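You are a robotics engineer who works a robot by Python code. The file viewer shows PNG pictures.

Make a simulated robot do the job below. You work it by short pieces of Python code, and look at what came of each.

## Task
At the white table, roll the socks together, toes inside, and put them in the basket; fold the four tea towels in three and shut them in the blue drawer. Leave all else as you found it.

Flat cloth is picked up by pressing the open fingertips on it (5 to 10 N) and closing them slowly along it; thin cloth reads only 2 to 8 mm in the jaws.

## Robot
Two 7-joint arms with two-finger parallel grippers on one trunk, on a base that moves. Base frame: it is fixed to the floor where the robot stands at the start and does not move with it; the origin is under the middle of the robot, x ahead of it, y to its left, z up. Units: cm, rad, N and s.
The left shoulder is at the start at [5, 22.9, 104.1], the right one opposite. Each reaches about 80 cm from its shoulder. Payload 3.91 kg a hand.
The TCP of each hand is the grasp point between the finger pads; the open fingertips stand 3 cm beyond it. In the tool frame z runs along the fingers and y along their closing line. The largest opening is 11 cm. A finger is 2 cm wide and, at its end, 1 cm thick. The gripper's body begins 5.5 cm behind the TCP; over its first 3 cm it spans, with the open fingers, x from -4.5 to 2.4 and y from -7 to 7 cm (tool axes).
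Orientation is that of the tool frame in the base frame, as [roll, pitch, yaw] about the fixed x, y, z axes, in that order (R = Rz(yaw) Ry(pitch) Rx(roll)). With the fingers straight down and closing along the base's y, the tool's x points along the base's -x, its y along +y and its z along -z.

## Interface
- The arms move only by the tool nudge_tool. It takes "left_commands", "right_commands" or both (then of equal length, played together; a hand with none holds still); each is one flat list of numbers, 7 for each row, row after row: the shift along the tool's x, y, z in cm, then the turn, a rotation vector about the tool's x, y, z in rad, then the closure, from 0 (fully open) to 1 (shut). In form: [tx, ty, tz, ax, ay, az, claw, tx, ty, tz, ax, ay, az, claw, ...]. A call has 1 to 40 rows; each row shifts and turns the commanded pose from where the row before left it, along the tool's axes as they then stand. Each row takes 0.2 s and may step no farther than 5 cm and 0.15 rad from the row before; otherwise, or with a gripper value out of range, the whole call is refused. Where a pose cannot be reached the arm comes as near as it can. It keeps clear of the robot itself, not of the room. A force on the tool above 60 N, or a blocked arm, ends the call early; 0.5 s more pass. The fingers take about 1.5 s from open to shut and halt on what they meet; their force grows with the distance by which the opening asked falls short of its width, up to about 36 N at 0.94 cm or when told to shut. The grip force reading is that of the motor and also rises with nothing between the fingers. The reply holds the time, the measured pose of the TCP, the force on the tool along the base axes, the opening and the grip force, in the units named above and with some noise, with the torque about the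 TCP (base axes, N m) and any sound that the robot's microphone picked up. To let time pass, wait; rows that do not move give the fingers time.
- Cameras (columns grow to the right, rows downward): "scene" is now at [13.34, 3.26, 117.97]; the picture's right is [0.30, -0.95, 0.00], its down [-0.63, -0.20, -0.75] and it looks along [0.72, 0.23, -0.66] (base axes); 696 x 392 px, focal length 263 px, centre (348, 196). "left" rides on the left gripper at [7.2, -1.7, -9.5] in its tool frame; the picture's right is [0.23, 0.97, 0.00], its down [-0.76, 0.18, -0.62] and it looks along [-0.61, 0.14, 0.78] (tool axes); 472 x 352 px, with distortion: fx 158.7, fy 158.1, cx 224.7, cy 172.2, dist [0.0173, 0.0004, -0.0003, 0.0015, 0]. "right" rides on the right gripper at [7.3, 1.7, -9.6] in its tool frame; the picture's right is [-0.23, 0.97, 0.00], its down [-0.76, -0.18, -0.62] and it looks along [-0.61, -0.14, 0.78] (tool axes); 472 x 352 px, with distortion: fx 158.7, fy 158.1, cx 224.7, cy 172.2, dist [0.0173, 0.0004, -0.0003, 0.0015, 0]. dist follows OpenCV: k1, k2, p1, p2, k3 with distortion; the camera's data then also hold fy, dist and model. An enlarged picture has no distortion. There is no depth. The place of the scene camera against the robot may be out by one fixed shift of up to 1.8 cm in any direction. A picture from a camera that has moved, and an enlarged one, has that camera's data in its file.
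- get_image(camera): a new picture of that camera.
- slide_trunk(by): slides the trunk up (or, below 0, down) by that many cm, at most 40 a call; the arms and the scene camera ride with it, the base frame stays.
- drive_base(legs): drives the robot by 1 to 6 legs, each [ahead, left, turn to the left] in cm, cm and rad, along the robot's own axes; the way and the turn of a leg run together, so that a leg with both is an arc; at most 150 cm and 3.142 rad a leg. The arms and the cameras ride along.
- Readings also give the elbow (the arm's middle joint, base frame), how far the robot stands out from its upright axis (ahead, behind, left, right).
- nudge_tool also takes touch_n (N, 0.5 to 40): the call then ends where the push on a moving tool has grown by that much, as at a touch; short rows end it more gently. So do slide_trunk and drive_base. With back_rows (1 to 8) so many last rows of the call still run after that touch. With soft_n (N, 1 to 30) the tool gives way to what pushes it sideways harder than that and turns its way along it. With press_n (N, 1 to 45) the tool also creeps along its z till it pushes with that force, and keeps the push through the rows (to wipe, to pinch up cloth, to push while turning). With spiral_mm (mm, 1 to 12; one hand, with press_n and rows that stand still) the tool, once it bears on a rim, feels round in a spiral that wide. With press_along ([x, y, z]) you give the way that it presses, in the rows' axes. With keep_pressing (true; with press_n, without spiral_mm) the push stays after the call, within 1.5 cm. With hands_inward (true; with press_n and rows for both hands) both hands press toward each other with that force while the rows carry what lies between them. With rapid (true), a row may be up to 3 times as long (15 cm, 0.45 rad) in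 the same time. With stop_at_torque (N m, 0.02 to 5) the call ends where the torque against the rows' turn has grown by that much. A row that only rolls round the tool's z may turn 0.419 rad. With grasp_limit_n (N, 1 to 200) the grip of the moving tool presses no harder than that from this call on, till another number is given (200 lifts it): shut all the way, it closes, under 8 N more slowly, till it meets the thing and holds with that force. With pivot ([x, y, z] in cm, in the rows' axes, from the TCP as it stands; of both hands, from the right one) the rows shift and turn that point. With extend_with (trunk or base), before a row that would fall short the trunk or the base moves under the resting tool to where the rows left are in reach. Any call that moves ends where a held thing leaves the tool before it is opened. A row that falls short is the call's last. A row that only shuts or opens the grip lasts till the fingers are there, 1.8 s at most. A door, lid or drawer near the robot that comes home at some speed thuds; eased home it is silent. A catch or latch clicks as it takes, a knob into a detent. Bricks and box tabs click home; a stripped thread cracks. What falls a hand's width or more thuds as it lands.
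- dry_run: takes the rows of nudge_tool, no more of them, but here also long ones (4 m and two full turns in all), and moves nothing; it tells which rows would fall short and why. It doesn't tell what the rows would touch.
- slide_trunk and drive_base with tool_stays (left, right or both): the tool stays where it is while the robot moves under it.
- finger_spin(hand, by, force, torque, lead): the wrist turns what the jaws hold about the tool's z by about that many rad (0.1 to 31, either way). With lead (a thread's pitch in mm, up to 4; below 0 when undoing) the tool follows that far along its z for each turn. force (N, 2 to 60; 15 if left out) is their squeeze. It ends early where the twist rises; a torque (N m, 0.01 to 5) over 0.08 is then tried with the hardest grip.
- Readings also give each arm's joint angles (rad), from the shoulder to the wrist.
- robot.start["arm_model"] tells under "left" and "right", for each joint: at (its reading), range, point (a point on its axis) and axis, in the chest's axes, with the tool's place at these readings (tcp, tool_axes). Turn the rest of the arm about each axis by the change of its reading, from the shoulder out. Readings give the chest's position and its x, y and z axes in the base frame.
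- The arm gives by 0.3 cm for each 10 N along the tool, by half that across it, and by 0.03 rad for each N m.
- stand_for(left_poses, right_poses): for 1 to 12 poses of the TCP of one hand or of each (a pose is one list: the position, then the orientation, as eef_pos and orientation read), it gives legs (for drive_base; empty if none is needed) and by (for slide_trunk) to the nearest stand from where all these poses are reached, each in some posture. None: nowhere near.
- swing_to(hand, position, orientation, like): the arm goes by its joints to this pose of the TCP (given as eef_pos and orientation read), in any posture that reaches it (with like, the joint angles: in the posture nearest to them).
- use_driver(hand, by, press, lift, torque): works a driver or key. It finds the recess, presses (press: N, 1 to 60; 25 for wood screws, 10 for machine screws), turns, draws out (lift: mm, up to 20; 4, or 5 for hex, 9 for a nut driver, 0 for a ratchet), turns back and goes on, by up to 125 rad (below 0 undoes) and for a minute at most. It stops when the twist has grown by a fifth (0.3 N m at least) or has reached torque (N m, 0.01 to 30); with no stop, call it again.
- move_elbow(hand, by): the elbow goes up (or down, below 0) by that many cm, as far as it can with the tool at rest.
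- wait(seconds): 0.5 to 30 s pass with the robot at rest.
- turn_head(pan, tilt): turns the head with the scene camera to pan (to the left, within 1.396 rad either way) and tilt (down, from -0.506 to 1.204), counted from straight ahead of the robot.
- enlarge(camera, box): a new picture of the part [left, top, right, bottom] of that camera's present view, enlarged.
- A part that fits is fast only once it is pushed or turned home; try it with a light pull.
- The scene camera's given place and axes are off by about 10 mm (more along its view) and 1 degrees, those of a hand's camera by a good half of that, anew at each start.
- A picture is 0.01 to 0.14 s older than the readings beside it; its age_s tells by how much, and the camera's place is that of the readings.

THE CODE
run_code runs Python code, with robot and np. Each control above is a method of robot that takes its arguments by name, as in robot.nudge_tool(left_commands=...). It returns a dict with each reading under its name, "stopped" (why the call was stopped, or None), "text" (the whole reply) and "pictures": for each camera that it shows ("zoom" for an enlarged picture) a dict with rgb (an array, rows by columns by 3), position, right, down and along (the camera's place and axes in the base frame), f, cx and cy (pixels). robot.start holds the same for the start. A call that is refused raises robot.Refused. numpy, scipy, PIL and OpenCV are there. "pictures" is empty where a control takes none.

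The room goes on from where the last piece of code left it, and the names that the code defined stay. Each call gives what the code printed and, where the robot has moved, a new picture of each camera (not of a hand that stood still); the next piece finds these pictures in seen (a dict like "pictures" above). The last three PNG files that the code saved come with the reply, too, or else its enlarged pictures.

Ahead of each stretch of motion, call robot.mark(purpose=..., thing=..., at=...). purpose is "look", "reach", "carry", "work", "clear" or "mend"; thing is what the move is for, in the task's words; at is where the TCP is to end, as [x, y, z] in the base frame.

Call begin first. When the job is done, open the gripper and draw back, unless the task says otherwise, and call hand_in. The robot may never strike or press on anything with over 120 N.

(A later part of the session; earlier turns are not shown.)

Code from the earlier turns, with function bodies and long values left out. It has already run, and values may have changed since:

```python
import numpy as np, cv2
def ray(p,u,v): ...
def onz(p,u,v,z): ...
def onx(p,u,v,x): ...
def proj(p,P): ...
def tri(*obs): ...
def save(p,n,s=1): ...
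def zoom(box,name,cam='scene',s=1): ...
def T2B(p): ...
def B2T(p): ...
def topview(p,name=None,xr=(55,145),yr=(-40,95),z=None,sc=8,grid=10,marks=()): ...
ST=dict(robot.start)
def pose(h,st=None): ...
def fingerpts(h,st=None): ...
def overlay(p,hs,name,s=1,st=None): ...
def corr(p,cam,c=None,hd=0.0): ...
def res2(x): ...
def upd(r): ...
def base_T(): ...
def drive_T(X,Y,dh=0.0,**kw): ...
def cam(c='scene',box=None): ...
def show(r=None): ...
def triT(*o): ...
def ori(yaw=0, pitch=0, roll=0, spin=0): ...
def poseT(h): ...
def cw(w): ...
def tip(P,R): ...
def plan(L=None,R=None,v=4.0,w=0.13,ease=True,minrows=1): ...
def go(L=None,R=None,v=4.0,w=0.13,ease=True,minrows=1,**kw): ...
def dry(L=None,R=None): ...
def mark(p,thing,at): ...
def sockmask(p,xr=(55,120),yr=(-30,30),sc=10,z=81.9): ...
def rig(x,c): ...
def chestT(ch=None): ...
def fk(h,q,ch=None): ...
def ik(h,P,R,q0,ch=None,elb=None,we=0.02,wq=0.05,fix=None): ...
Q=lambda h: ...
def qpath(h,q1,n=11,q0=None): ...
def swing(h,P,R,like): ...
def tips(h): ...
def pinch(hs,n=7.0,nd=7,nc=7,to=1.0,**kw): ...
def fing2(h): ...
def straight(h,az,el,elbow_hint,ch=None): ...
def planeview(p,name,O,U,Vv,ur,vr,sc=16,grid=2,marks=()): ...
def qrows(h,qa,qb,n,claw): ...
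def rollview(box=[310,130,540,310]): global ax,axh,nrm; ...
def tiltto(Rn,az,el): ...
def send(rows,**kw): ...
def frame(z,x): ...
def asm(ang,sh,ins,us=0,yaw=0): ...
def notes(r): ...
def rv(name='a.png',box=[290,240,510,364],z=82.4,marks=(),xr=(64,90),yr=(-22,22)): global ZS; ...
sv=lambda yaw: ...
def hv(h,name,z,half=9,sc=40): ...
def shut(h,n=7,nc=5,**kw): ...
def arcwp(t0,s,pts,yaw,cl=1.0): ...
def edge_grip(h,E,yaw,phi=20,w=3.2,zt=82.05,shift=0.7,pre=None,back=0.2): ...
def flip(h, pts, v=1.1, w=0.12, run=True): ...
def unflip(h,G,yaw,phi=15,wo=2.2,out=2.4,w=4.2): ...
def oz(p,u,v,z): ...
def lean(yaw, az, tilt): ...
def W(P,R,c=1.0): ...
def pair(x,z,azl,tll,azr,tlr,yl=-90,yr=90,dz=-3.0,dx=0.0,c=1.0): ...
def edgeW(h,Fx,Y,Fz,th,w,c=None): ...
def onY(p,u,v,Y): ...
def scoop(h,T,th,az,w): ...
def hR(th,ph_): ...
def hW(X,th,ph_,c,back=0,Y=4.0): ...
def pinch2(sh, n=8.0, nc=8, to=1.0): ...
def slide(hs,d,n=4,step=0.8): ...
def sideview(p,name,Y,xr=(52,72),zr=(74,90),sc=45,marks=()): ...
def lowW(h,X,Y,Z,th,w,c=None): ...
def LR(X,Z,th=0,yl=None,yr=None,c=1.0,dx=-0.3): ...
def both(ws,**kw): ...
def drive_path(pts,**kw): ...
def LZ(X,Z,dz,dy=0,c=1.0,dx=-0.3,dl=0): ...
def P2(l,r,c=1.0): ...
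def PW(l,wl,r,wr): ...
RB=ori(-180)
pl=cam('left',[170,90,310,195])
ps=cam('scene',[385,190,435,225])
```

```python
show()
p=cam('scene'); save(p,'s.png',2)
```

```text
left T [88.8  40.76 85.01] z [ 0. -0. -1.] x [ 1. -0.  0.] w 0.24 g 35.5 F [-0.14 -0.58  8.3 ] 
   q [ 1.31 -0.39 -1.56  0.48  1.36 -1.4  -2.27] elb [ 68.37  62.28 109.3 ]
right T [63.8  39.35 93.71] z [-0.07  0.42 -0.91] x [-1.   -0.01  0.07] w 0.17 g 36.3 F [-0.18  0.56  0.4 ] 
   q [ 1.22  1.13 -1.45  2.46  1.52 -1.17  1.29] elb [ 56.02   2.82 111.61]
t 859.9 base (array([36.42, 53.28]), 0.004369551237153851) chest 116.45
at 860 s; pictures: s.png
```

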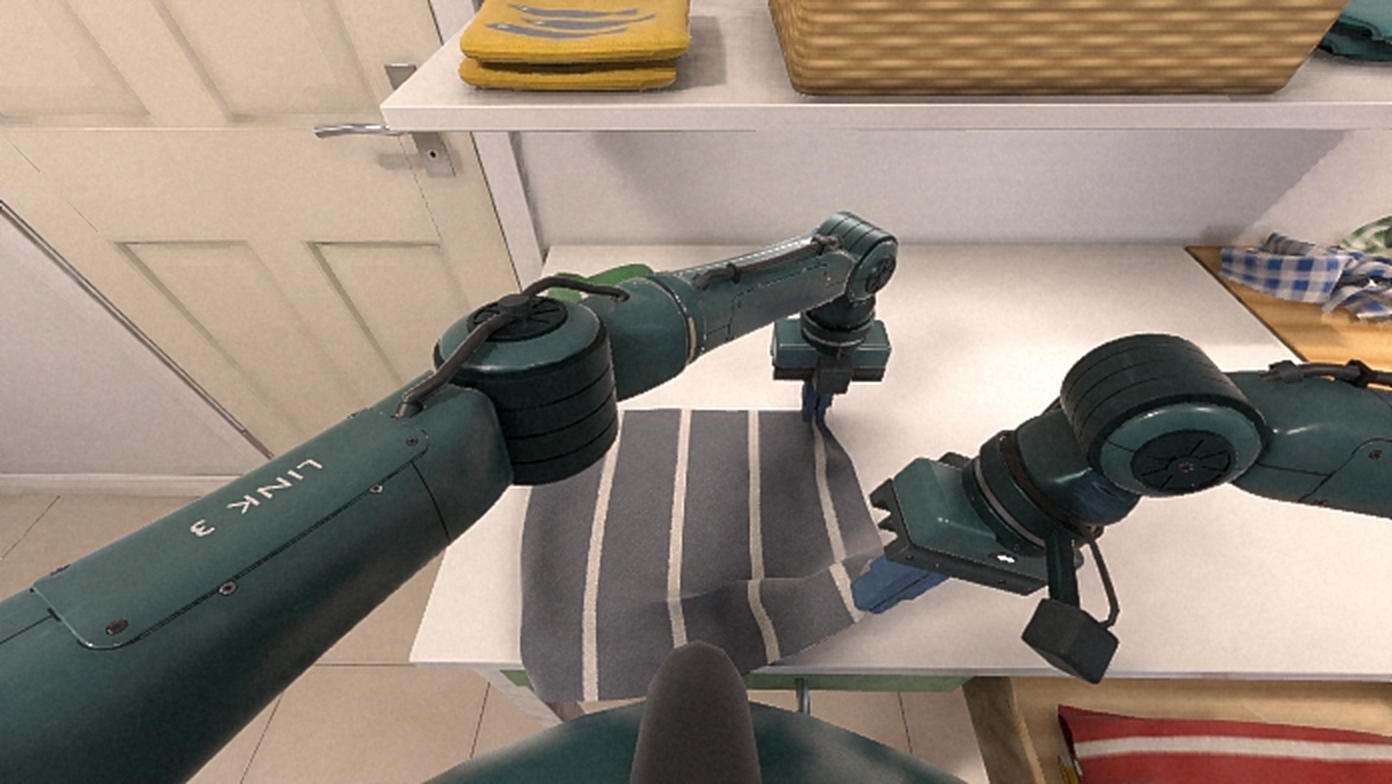

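```python
Lw=[W([85.5,44,90],lean(-172,0,0)), W([82.5,53,100],lean(-150,-150,5)), W([76,62,110],lean(-120,-120,15)), W([68,67.2,120],lean(-90,-90,25))]
Rw=[W([60.5,39.5,95],lean(8,90,20)), W([58.5,38.5,102],lean(30,75,18)), W([61.5,37.5,111],lean(60,75,20)), W([68,38.0,120],lean(90,90,25))]
r=dry(L=Lw,R=Rw)
for a,b in zip([[85.5,44,90],[82.5,53,100],[76,62,110],[68,67.2,120]],[[60.5,39.5,95],[58.5,38.5,102],[61.5,37.5,111],[68,38,120]]): print(np.linalg.norm(np.array(a)-b))
```

```text
right hand would fall short: row 1, 2, 3, 4, 5 (row 1: joint 4 at its end (1 is at the shoulder); short by 1.3 cm and 0.035 rad; another posture of the arm reaches the last pose; with extend_with the robot looks for a place from which the rows are in reach)
25.889186931999237
28.111385593741193
28.48683906648823
29.200000000000003
at 860 s; pictures: scene
```

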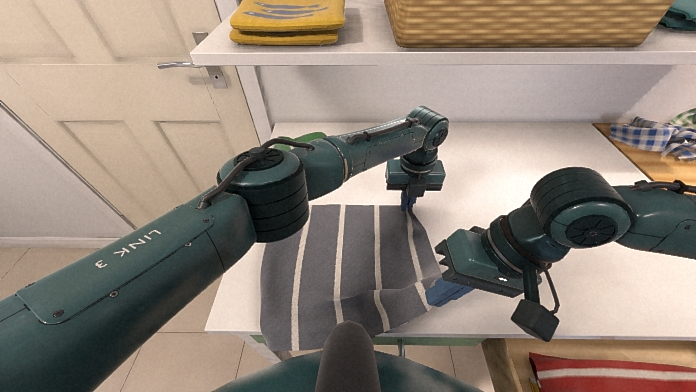

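```python
Lp=[[86,46,90],[85,55,100],[78,63,110],[68,67.2,120]]
Rp=[[63.5,39.5,95],[62.5,38.5,102],[64,37.5,111],[68,38,120]]
Lw=[W(Lp[0],lean(-172,0,0)), W(Lp[1],lean(-150,-150,5)), W(Lp[2],lean(-120,-120,15)), W(Lp[3],lean(-90,-90,25))]
Rw=[W(Rp[0],lean(8,110,25)), W(Rp[1],lean(30,105,25)), W(Rp[2],lean(60,95,25)), W(Rp[3],lean(90,90,25))]
r=dry(L=Lw,R=Rw)
for a,b in zip(Lp,Rp): print(np.linalg.norm(np.array(a)-b))
```

```text
every row is in reach
23.947860029656095
27.97320146139873
29.107559155655768
29.200000000000003
at 860 s; pictures: scene
```

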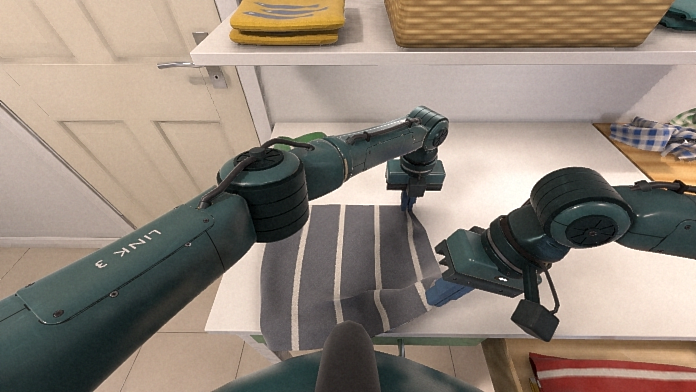

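```python
Lp=[[84.5,46,90],[81.5,56,100],[76,63,110],[68,66.9,120]]
Rp=[[63.5,39.5,95],[62.5,38.5,102],[64,37.8,111],[68,38.2,120]]
Lw=[W(Lp[0],lean(-172,0,0)), W(Lp[1],lean(-148,-120,3)), W(Lp[2],lean(-120,-110,15)), W(Lp[3],lean(-90,-90,25))]
Rw=[W(Rp[0],lean(8,110,25)), W(Rp[1],lean(30,105,25)), W(Rp[2],lean(60,95,25)), W(Rp[3],lean(90,90,25))]
mark('carry','grey tea towel',[68,66.9,123])
both(list(zip(Lw,Rw)),v=2.5,w=0.1)
show()
p=cam('scene'); save(p,'s.png',2)
```

```text
every row is in reach
left T [ 68.09  68.13 122.39] z [-0.   -0.42 -0.91] x [ 0.    0.91 -0.42] w 0.24 g 36.2 F [-0.31 -0.44 -1.1 ] 
   q [ 1.81  0.92 -1.    2.04  2.23 -1.73 -0.21] elb [ 60.54  99.53 122.5 ]
right T [ 68.11  36.93 122.64] z [-0.    0.42 -0.91] x [ 0.   -0.91 -0.42] w 0.17 g 35.9 F [-0.1   0.44  0.2 ] 
   q [ 1.74  0.92 -0.89  2.04  2.21 -1.79 -0.18] elb [ 61.49   6.46 121.09]
t 865.0 base (array([36.42, 53.28]), 0.004369551237153851) chest 116.55
at 865 s; pictures: scene, right, left, s.png
```

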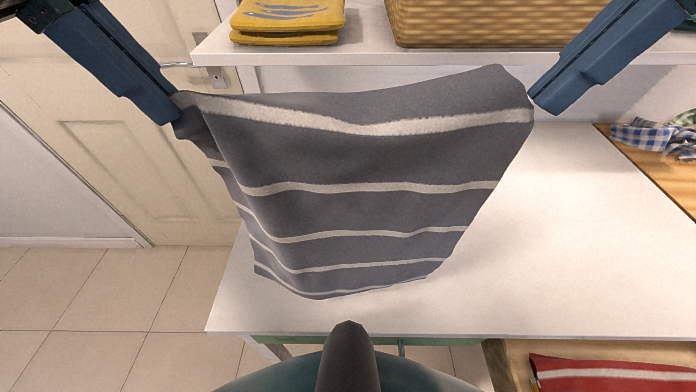

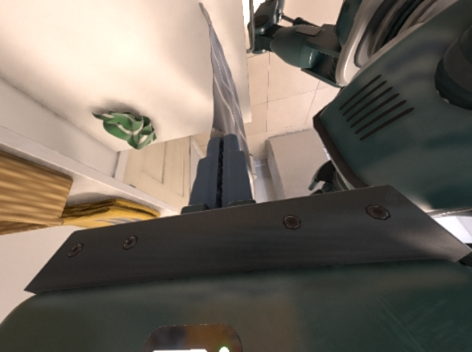

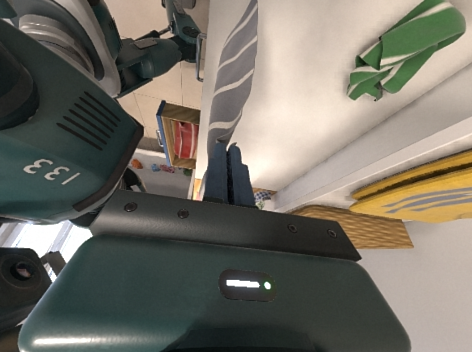

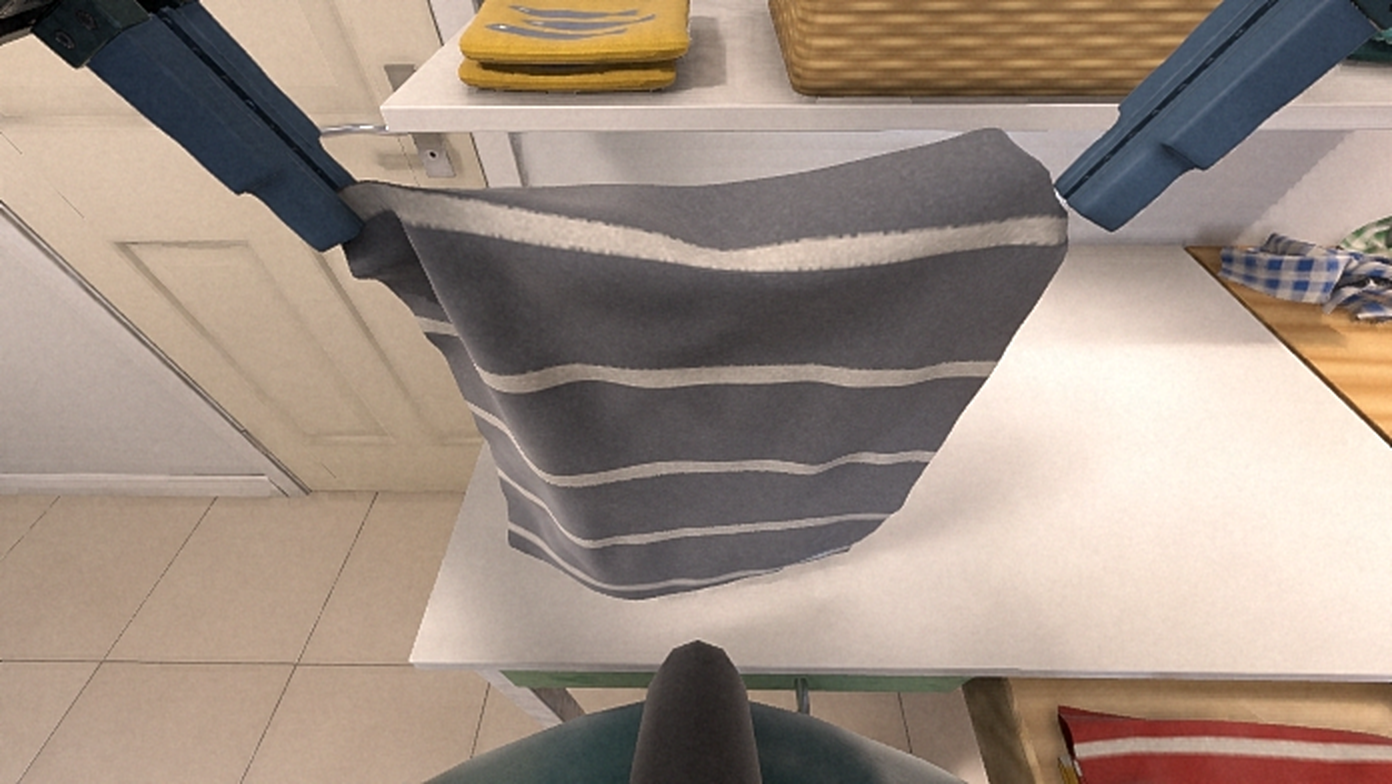

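```python
save(cam('scene',[470,40,600,160]),'a.png')
save(cam('scene',[130,60,260,180]),'b.png')
save(cam('right',[160,0,320,180]),'c.png')
```

```text
at 868 s; pictures: a.png, b.png, c.png
```

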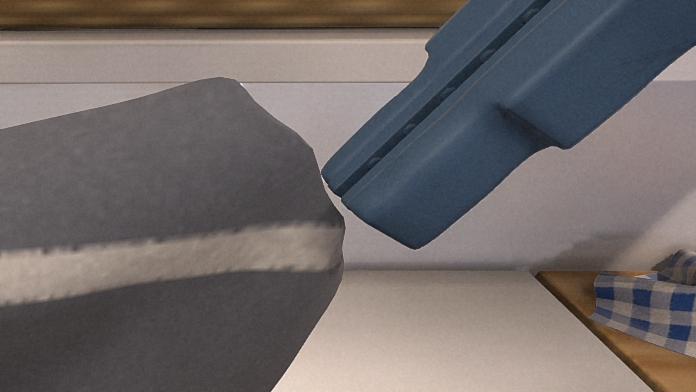

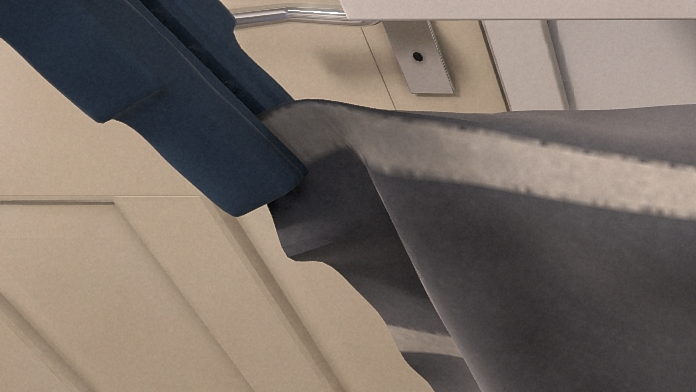

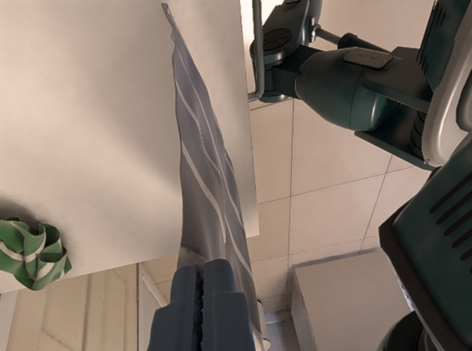

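```python
YL,YR=19.0+48.8,-10.0+48.8
path=[(49,113),(48.5,109.8),(51,107.6),(60.2,99),(60.4,97),(58.8,95),(49.3,86.8),(49,85),(50.5,83.2),(57.1,78.8),(57.7,77.8),(55,95)]
ws=[LR(x+16.75,z) for x,z in path]
r=dry(L=[w[0] for w in ws],R=[w[1] for w in ws])
```

```text
every row is in reach
at 869 s; pictures: scene
```

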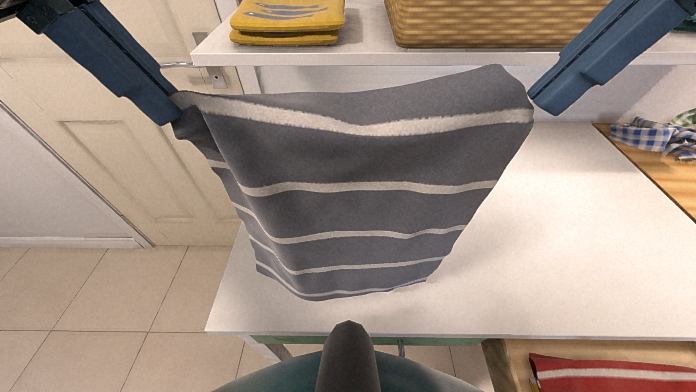

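```python
mark('carry','grey tea towel',[51,18.1,127.5])
upd(robot.slide_trunk(by=4.8))
print(ST['left_width'],ST['right_width'])
if ST['right_width']>0.1 and ST['left_width']>0.1:
    drive_path([(20,48),(20,3.8)])
show()
p=cam('scene'); save(p,'s.png',2)
```

```text
0.24 0.17
drive None (array([20.55,  4.13]), -0.000630448762846153)
left T [ 51.86  19.15 127.18] z [-0.01 -0.42 -0.91] x [ 0.01  0.91 -0.42] w 0.24 g 35.5 F [-0.33 -0.54 -1.1 ] 
   q [ 1.84  0.92 -1.03  2.04  2.24 -1.72 -0.22] elb [ 44.3   50.74 127.5 ]
right T [ 51.68 -12.1  127.47] z [ 0.    0.42 -0.91] x [-0.01 -0.91 -0.42] w 0.17 g 36.4 F [0.13 1.   0.3 ] 
   q [ 1.75  0.92 -0.9   2.04  2.22 -1.78 -0.18] elb [ 44.69 -42.56 126.01]
t 876.0 base (array([20.55,  4.13]), -0.000630448762846153) chest 121.21
at 876 s; pictures: scene, right, left, s.png
```

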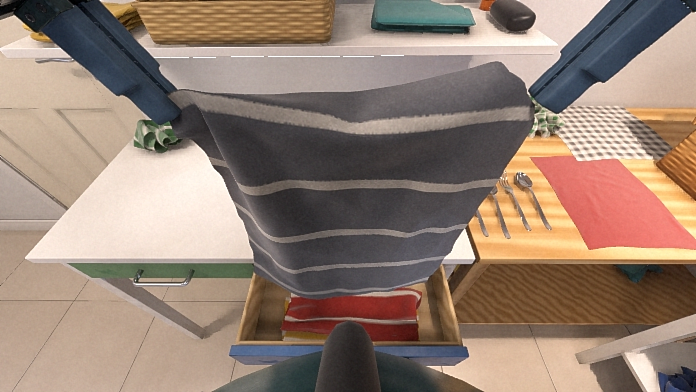

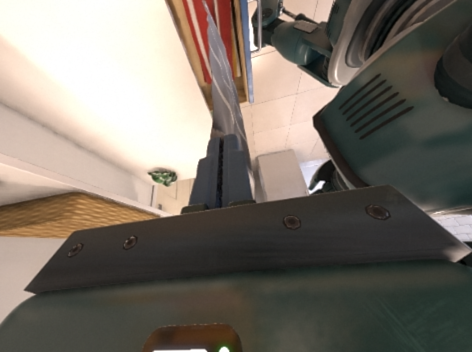

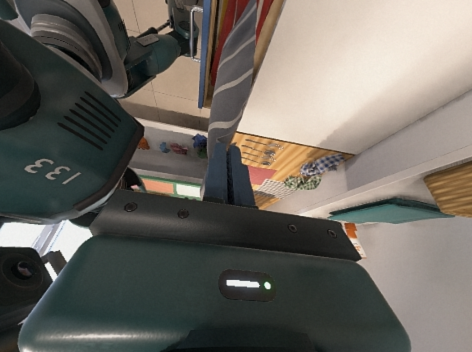

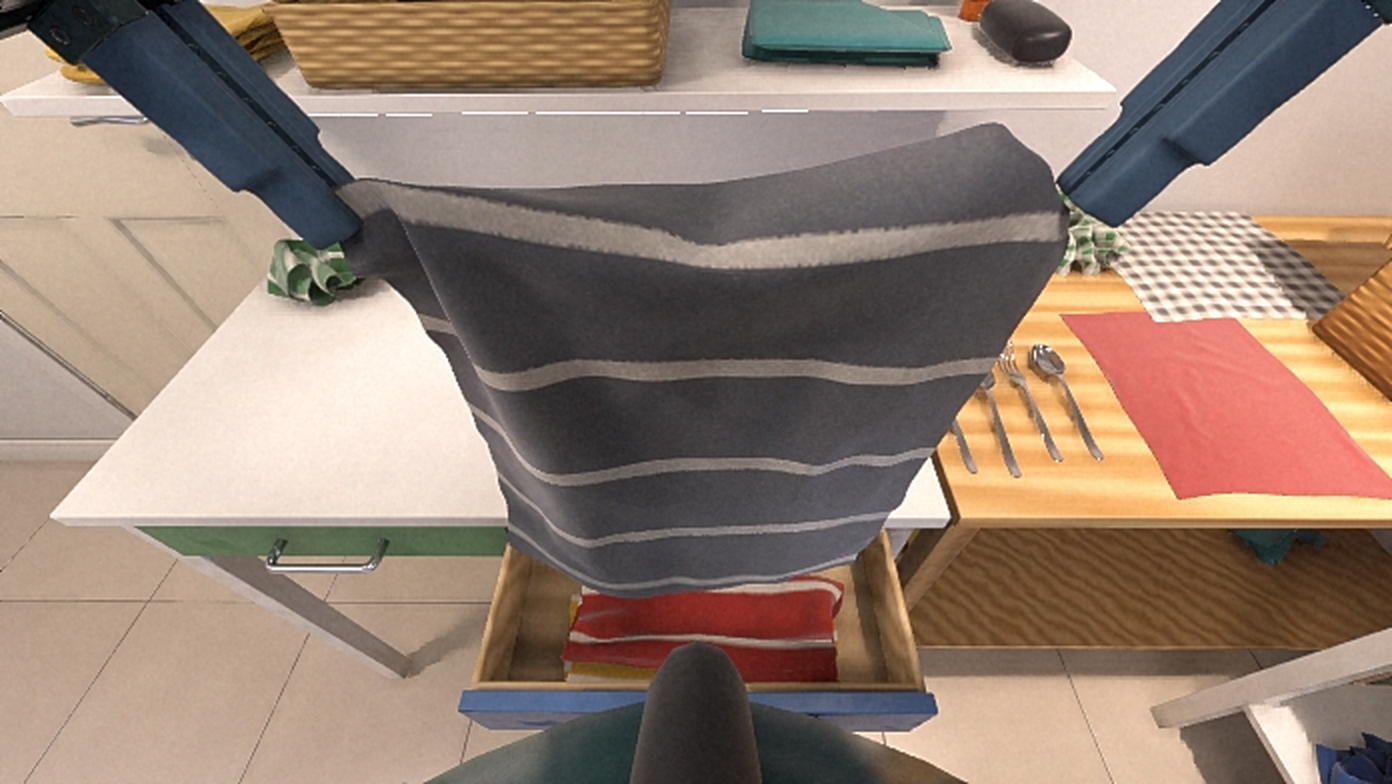

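```python
YL,YR=19.3,-11.6
mark('work','grey tea towel',[50.5,19.3,118])
both([LR(50.5,115.0)],v=1.2,w=0.05)
upd(robot.wait(seconds=0.8))
show()
p=cam('scene'); save(p,'s.png',2)
save(cam('left',[120,0,330,170]),'a.png');save(cam('right',[120,0,330,170]),'b.png')
```

```text
every row is in reach
left T [ 50.53  19.27 118.  ] z [ 0. -0. -1.] x [ 0.01  1.   -0.  ] w 0.24 g 36.6 F [-0.17 -3.35 -0.4 ] 
   q [ 1.89  0.81 -1.31  2.22  2.06 -1.81 -0.08] elb [ 46.75  48.04 128.8 ]
right T [ 50.22 -11.51 117.98] z [ 0.  0. -1.] x [-0. -1. -0.] w 0.17 g 35.6 F [0.48 3.79 0.7 ] 
   q [ 1.88  0.82 -1.29  2.23  2.06 -1.82 -0.07] elb [ 46.44 -40.22 128.51]
t 879.2 base (array([20.55,  4.12]), -0.000630448762846153) chest 121.19
at 879 s; pictures: scene, right, left, s.png, a.png, b.png
```

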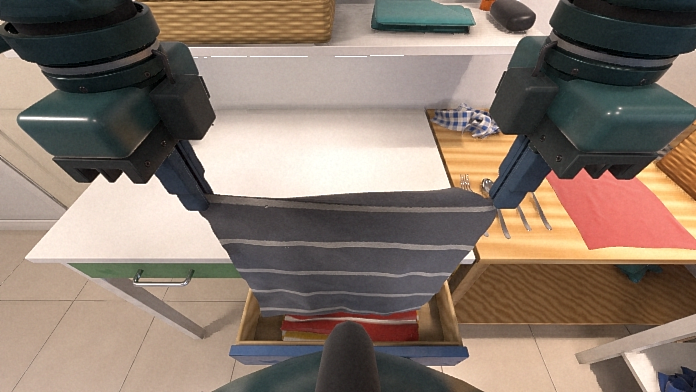

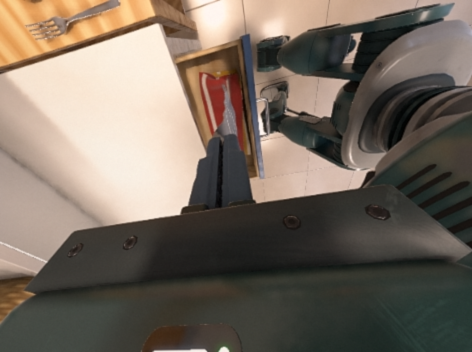

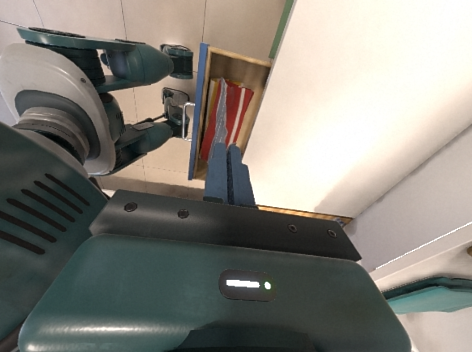

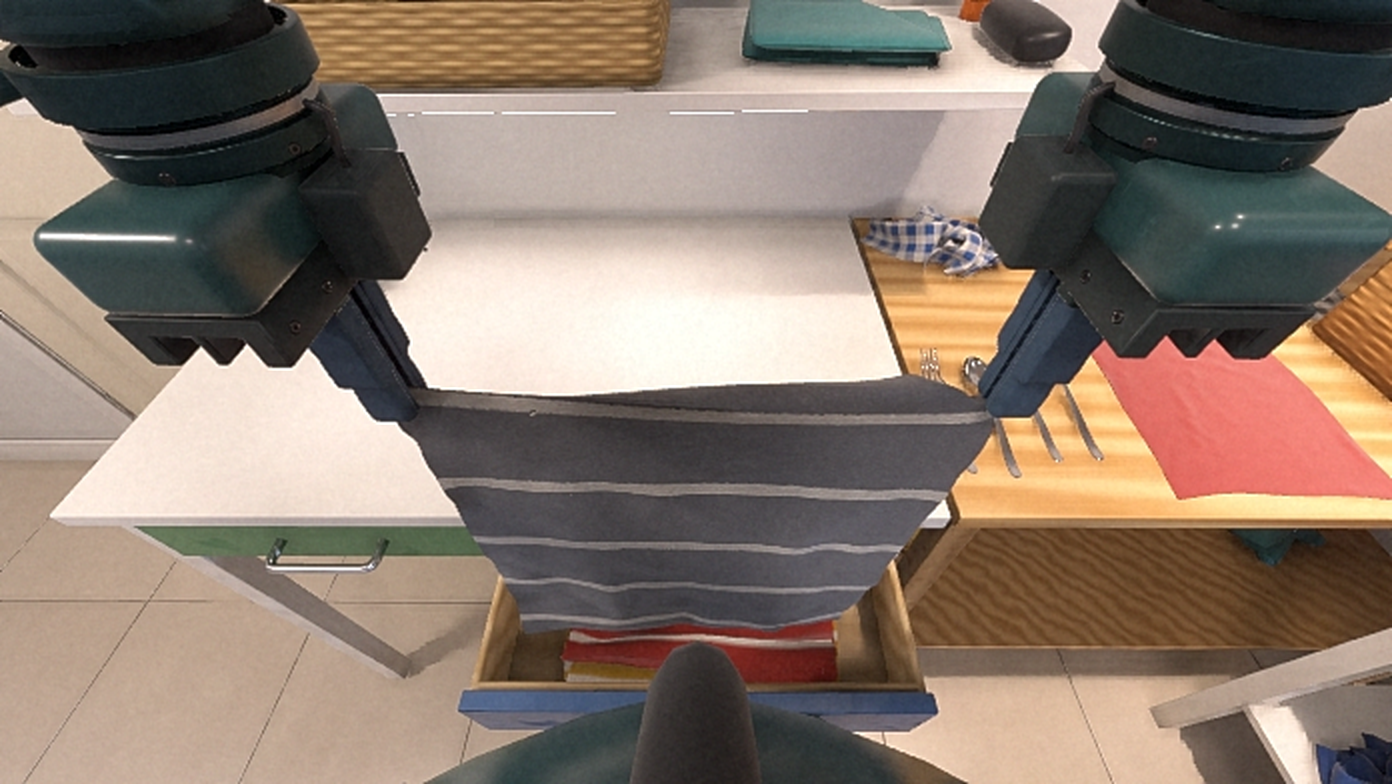

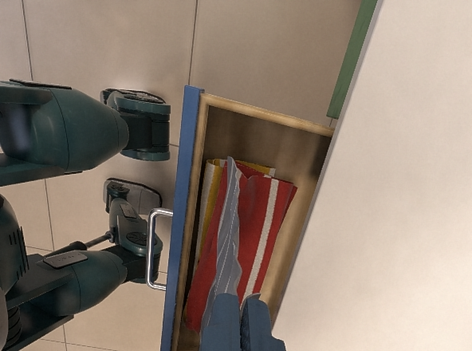

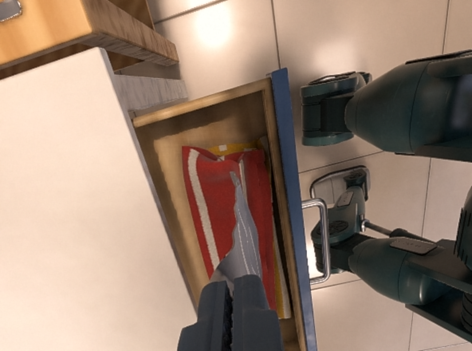

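```python
def onX(p,u,v,X):
    a=B2T(onz(p,u,v,60.));c=B2T(np.array(p['position']));t=(X-c[0])/(a[0]-c[0]);return np.round(c+t*(a-c),1)
p=cam('scene')
for n,(u,v) in dict(s1l=(420,398),s1r=(985,418),s2l=(446,484),s2r=(945,496),s3l=(475,540),s3r=(905,548),s4l=(503,581),s4r=(873,587),s5l=(518,618),bl=(523,634),br=(838,618),bm=(770,631),earR=(915,376)).items(): print(n,onX(p,u/2,v/2,50.6))
save(cam('scene',[230,260,470,370]),'a.png')
```

```text
s1l [ 50.6  18.4 115.5]
s1r [ 50.6 -10.3 113.8]
s2l [ 50.6  20.  107.4]
s2r [ 50.6 -11.  106. ]
s3l [50.6 20.7 99.8]
s3r [ 50.6 -10.6  98.5]
s4l [50.6 20.8 92.2]
s4r [ 50.6 -10.1  91.1]
s5l [50.6 21.9 83.1]
bl [50.6 22.7 78.3]
br [50.6 -8.7 83.4]
bm [50.6 -2.6 79.5]
earR [ 50.6  -5.7 117. ]
at 879 s; pictures: a.png
```

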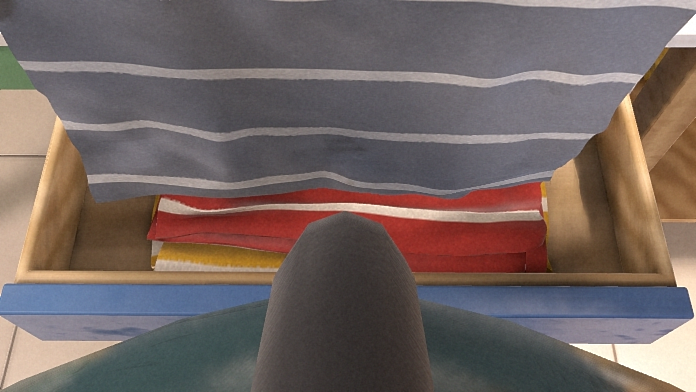

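```python
YL,YR=19.0,-11.3
mark('work','grey tea towel',[60.3,19,100])
both([LZ(49.3,112.2,-1.2),LZ(48.0,109.6,-1.2)],v=1.0,w=0.05)
upd(robot.wait(seconds=0.5))
save(cam('left',[120,0,330,170]),'a.png');save(cam('right',[120,0,330,170]),'b.png')
save(cam('scene',[210,230,490,385]),'c.png');show()
```

```text
every row is in reach
left T [ 47.93  18.99 111.4 ] z [-0. -0. -1.] x [-0.  1. -0.] w 0.24 g 36.0 F [-0.11 -0.9  -0.2 ] 
   q [ 1.77  0.84 -1.38  2.4   1.92 -1.7   0.03] elb [ 46.91  48.69 125.91]
right T [ 47.7  -11.36 112.61] z [-0. -0. -1.] x [-0. -1.  0.] w 0.17 g 35.7 F [0.12 1.41 0.6 ] 
   q [ 1.78  0.85 -1.34  2.4   1.96 -1.73  0.02] elb [ 46.52 -40.86 126.3 ]
t 882.0 base (array([20.55,  4.12]), -0.000630448762846153) chest 121.19
at 882 s; pictures: scene, right, left, a.png, b.png, c.png
```

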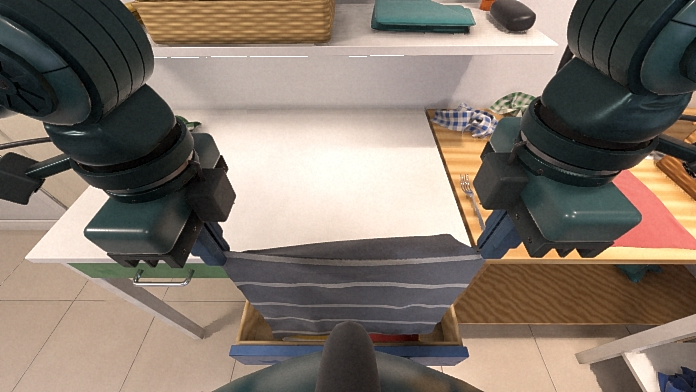

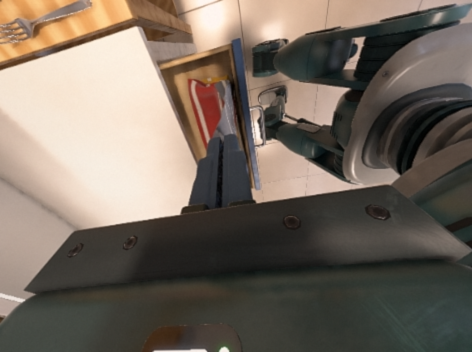

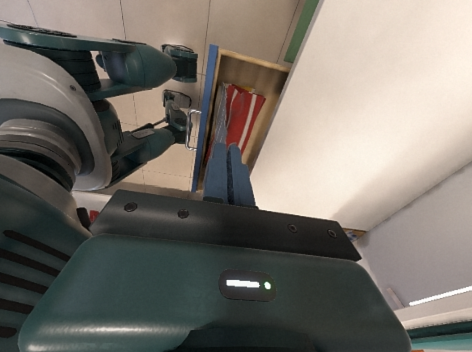

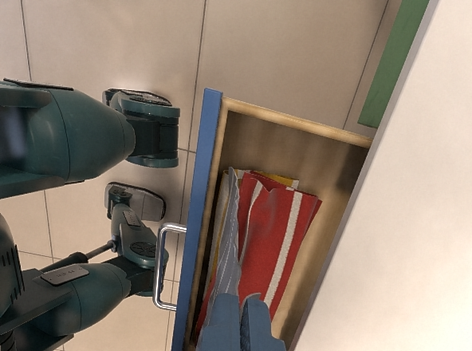

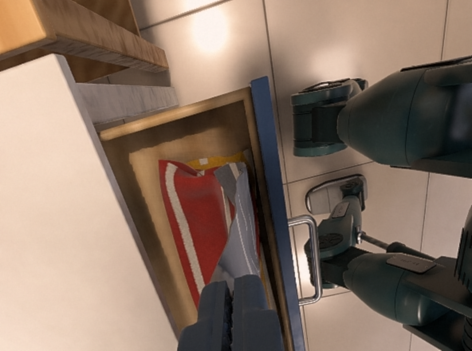

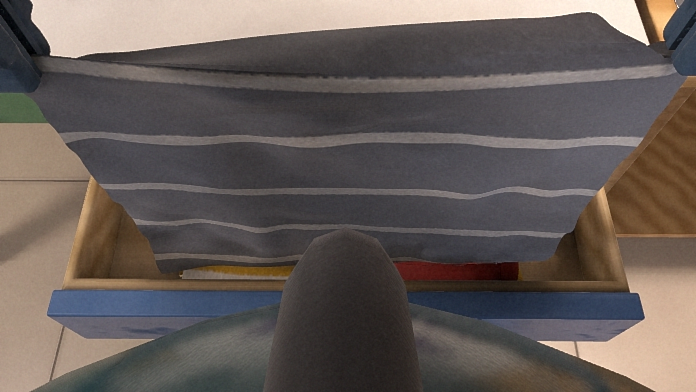

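```python
pr=cam('right',[185,65,255,150]);save(pr,'a.png',2)
pl=cam('left',[190,70,270,150]);save(pl,'b.png',2)
ps=cam('scene',[360,290,470,350]);save(ps,'c.png',1.5)
```

```text
at 882 s; pictures: a.png, b.png, c.png
```

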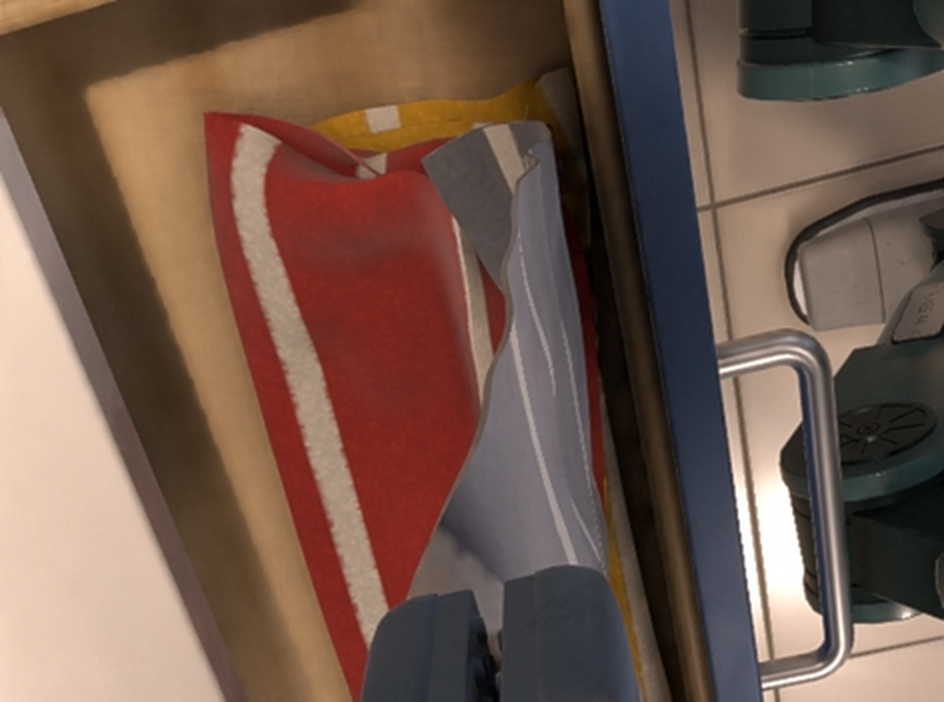

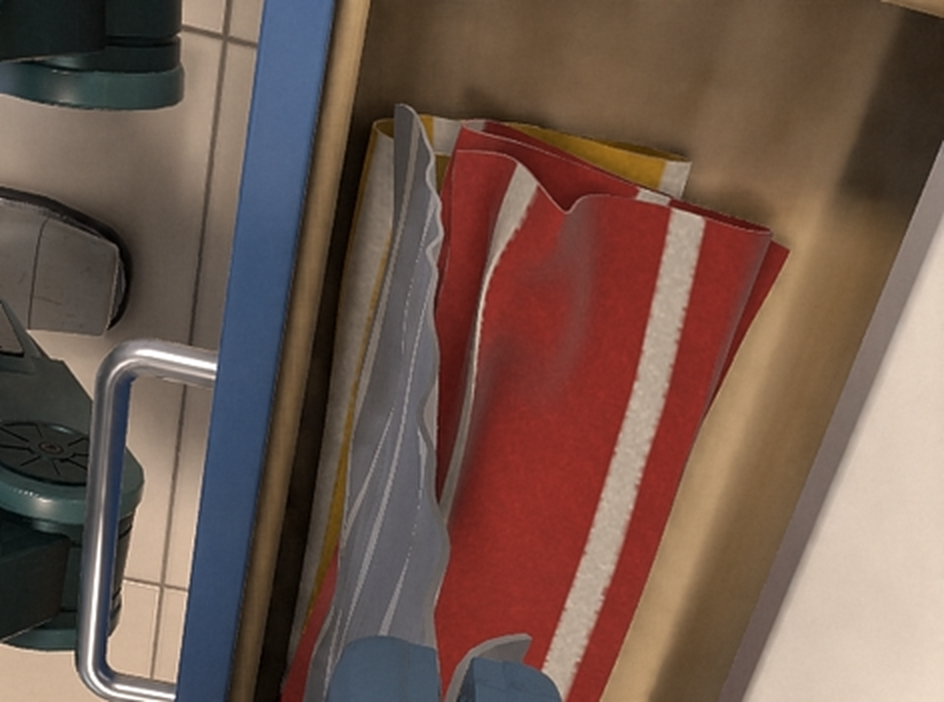

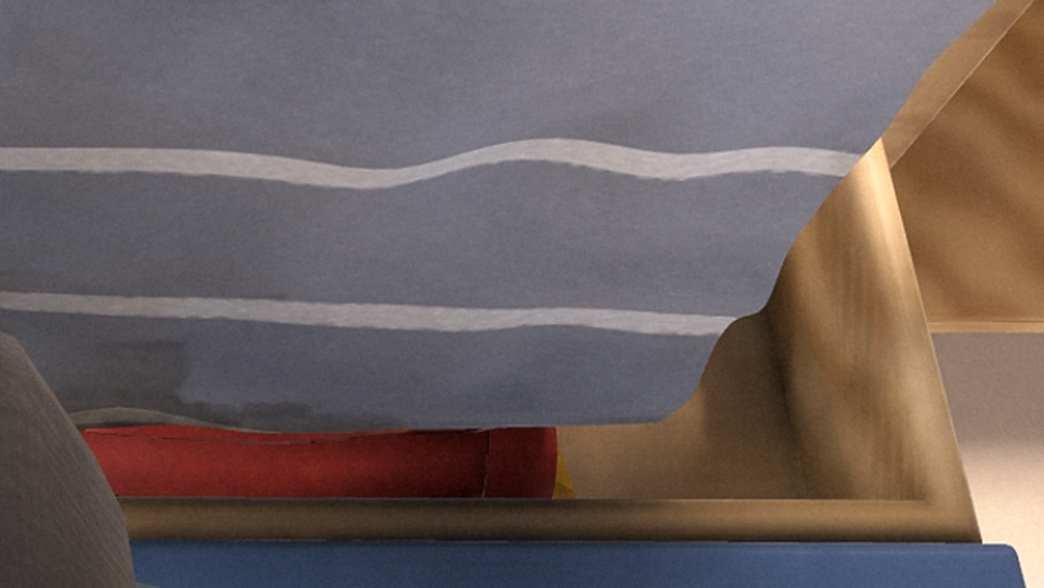

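```python
mark('mend','grey tea towel',[47.2,19,114])
both([LZ(47.2,112.2,-1.2)],v=1.0,w=0.05)
upd(robot.wait(seconds=0.5))
pr=cam('right',[185,65,255,150]);save(pr,'a.png',1.5)
pl=cam('left',[190,70,270,150]);save(pl,'b.png',1.5)
save(cam('scene',[210,230,490,385]),'c.png');show()
```

```text
every row is in reach
left T [ 47.26  18.98 113.95] z [ 0.  0. -1.] x [-0.  1.  0.] w 0.24 g 35.6 F [-0.06 -0.7  -0.3 ] 
   q [ 1.82  0.82 -1.32  2.38  2.01 -1.74  0.05] elb [ 46.86  48.41 127.29]
right T [ 46.94 -11.25 115.24] z [-0. -0. -1.] x [-0. -1.  0.] w 0.17 g 36.0 F [0.59 1.2  0.6 ] 
   q [ 1.84  0.84 -1.29  2.38  2.05 -1.77  0.04] elb [ 46.5  -40.55 127.69]
t 884.0 base (array([20.55,  4.12]), -0.000630448762846153) chest 121.19
at 884 s; pictures: scene, right, left, a.png, b.png, c.png
```

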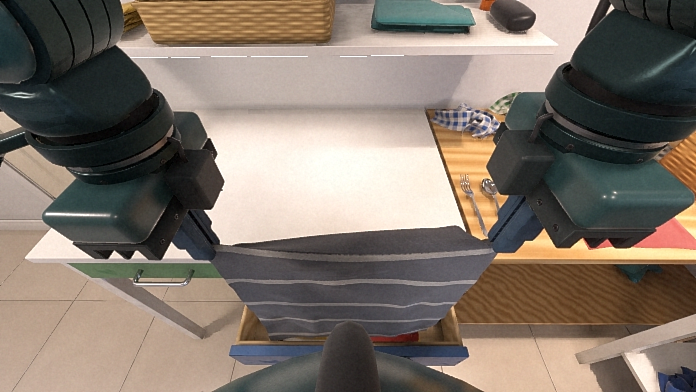

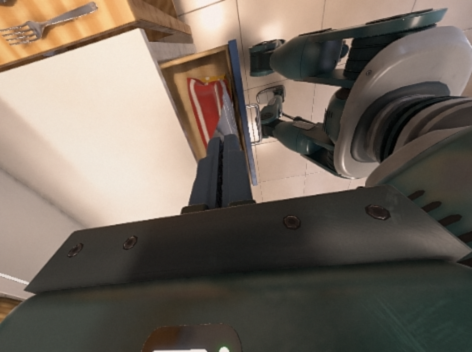

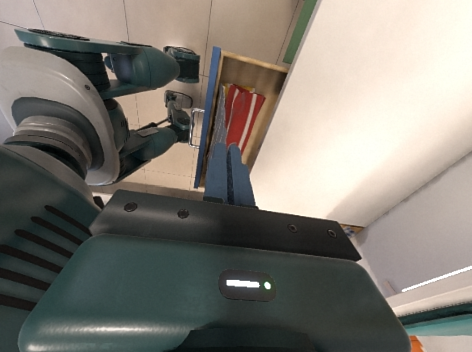

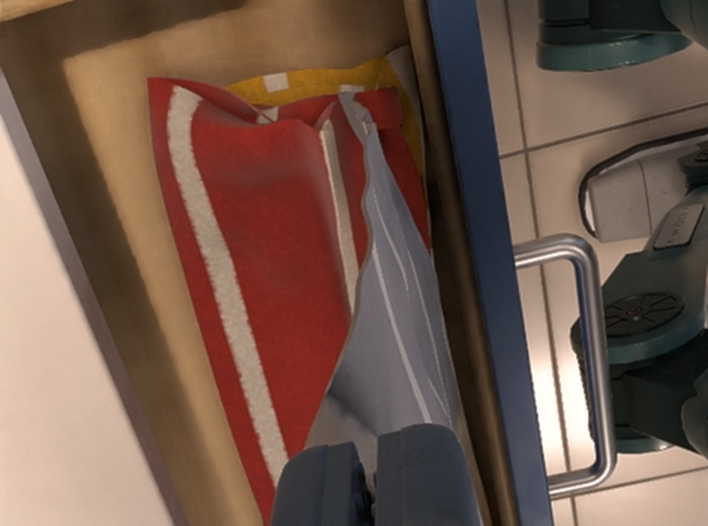

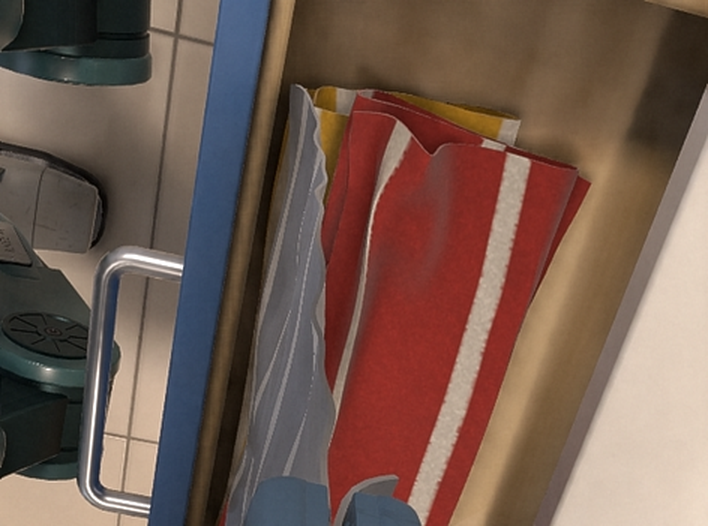

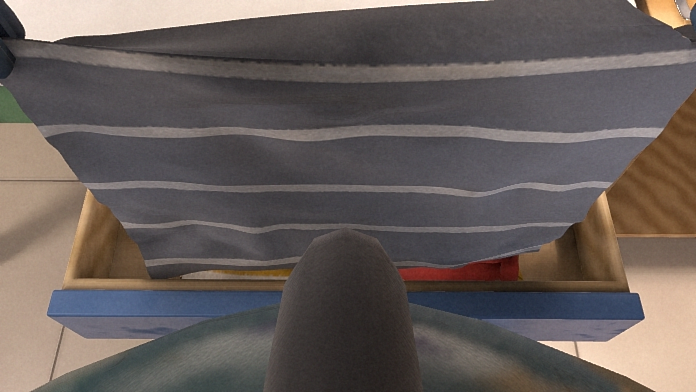

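```python
mark('work','grey tea towel',[60.3,19,100])
both([LZ(47.6,110.3,-1.2),LZ(52.2,108.2,-1.2),LZ(55.5,105.0,-1.2)],v=1.0,w=0.05)
pr=cam('right',[170,55,290,175]);save(pr,'a.png',1.5)
pl=cam('left',[170,55,290,175]);save(pl,'b.png',1.5)
save(cam('scene',[210,230,490,385]),'c.png',1.5);show()
```

```text
every row is in reach
left T [ 55.42  19.11 106.84] z [ 0.  0. -1.] x [-0.  1.  0.] w 0.24 g 36.3 F [-0.17 -0.27 -0.1 ] 
   q [ 1.65  0.81 -1.49  2.19  1.69 -1.66 -0.18] elb [ 47.89  48.05 123.1 ]
right T [ 55.19 -11.29 107.95] z [-0.  0. -1.] x [ 0.01 -1.   -0.  ] w 0.17 g 36.4 F [0.3  0.85 0.7 ] 
   q [ 1.65  0.83 -1.45  2.19  1.72 -1.68 -0.2 ] elb [ 47.58 -40.28 123.3 ]
t 887.5 base (array([20.55,  4.12]), -0.000630448762846153) chest 121.22
at 888 s; pictures: scene, right, left, a.png, b.png, c.png
```

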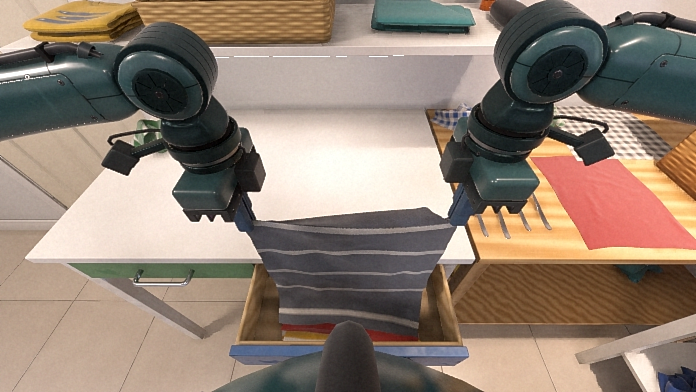

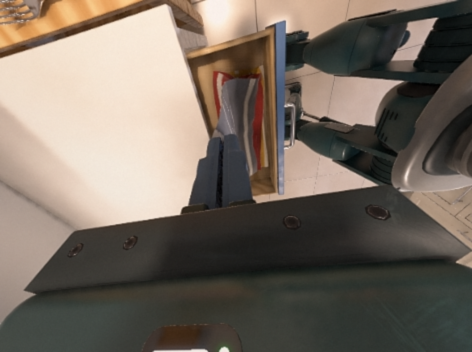

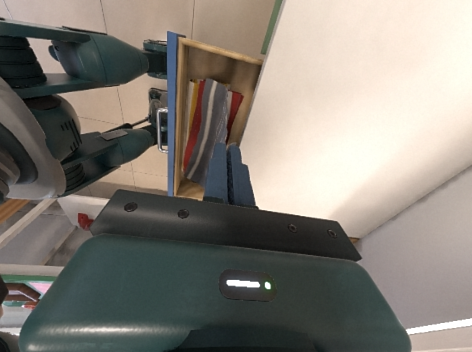

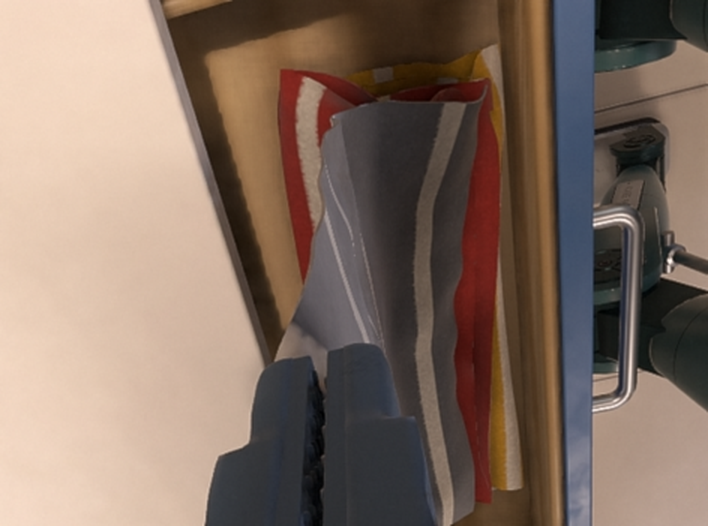

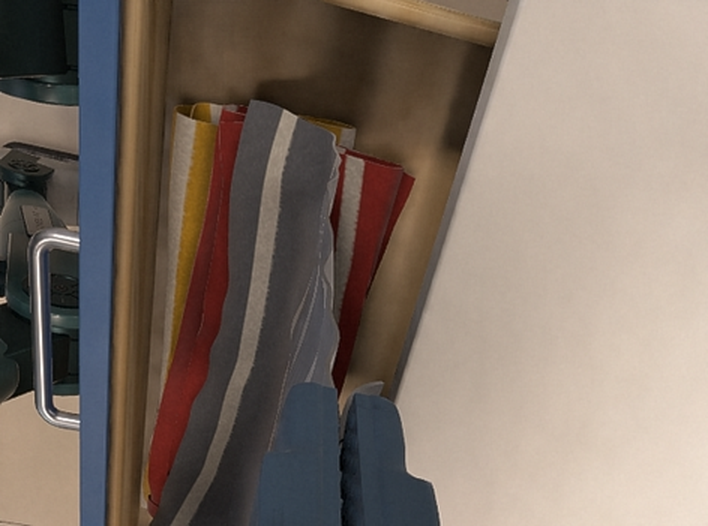

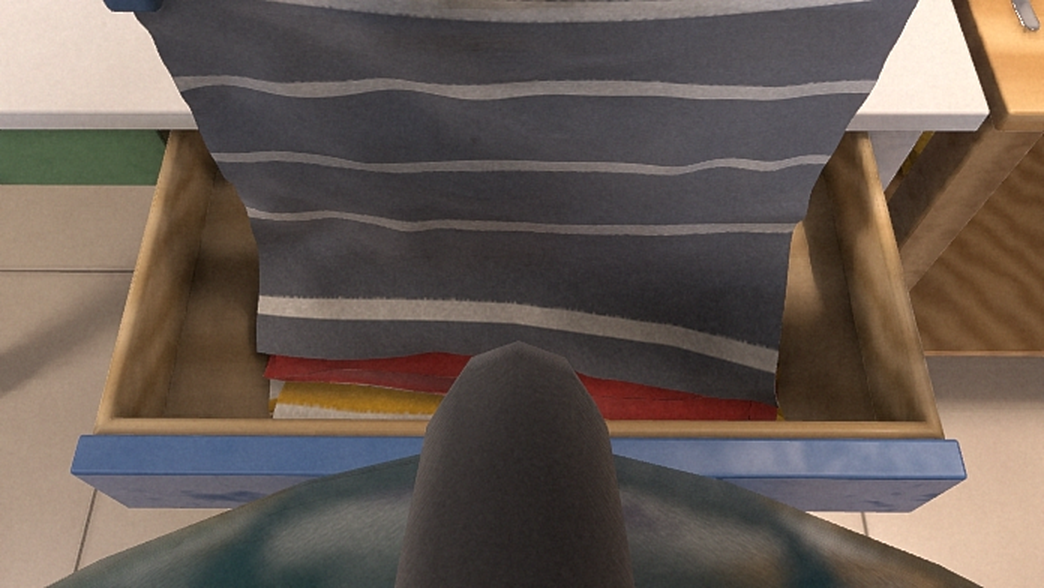

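```python
ps=cam('scene',[210,230,490,385])
for n,(u,v) in dict(el=(258,351),em=(450,356),em2=(600,376),er=(777,402),sl=(260,305),sr=(777,362),s4l=(250,213),s4r=(795,228)).items(): print(n,oz(ps,u/1.5,v/1.5,74.0),oz(ps,u/1.5,v/1.5,75.0))
print('L corner',triT((ps,258/1.5,351/1.5),(pl,250/1.5,101/1.5)))
print('R corner',triT((ps,777/1.5,402/1.5),(pr,489/1.5,80/1.5)))
print('L stripe',triT((ps,260/1.5,305/1.5),(pl,290/1.5,113/1.5)))
print('R stripe',triT((ps,777/1.5,362/1.5),(pr,454/1.5,103/1.5)))
```

```text
el [50.7 19.9 74. ] [50.4 19.7 75. ]
em [50.5  8.7 74. ] [50.2  8.6 75. ]
em2 [49.4  0.  74. ] [49.2  0.1 75. ]
er [48.1 -9.9 74. ] [47.9 -9.7 75. ]
sl [53.3 20.3 74. ] [53. 20. 75.]
sr [ 50.2 -10.3  74. ] [ 49.9 -10.   75. ]
s4l [59.  21.9 74. ] [58.6 21.6 75. ]
s4r [ 58.1 -12.8  74. ] [ 57.7 -12.5  75. ]
L corner (array([50.96, 20.15, 73.15]), array([0.01, 0.01]))
R corner (array([ 47.39, -10.49,  74.28]), array([0.91, 0.91]))
L stripe (array([53.22, 20.23, 74.24]), array([0.01, 0.01]))
R stripe (array([ 49.28, -10.31,  75.65]), array([0.63, 0.63]))
at 888 s; pictures: 1214_zoom.png
```

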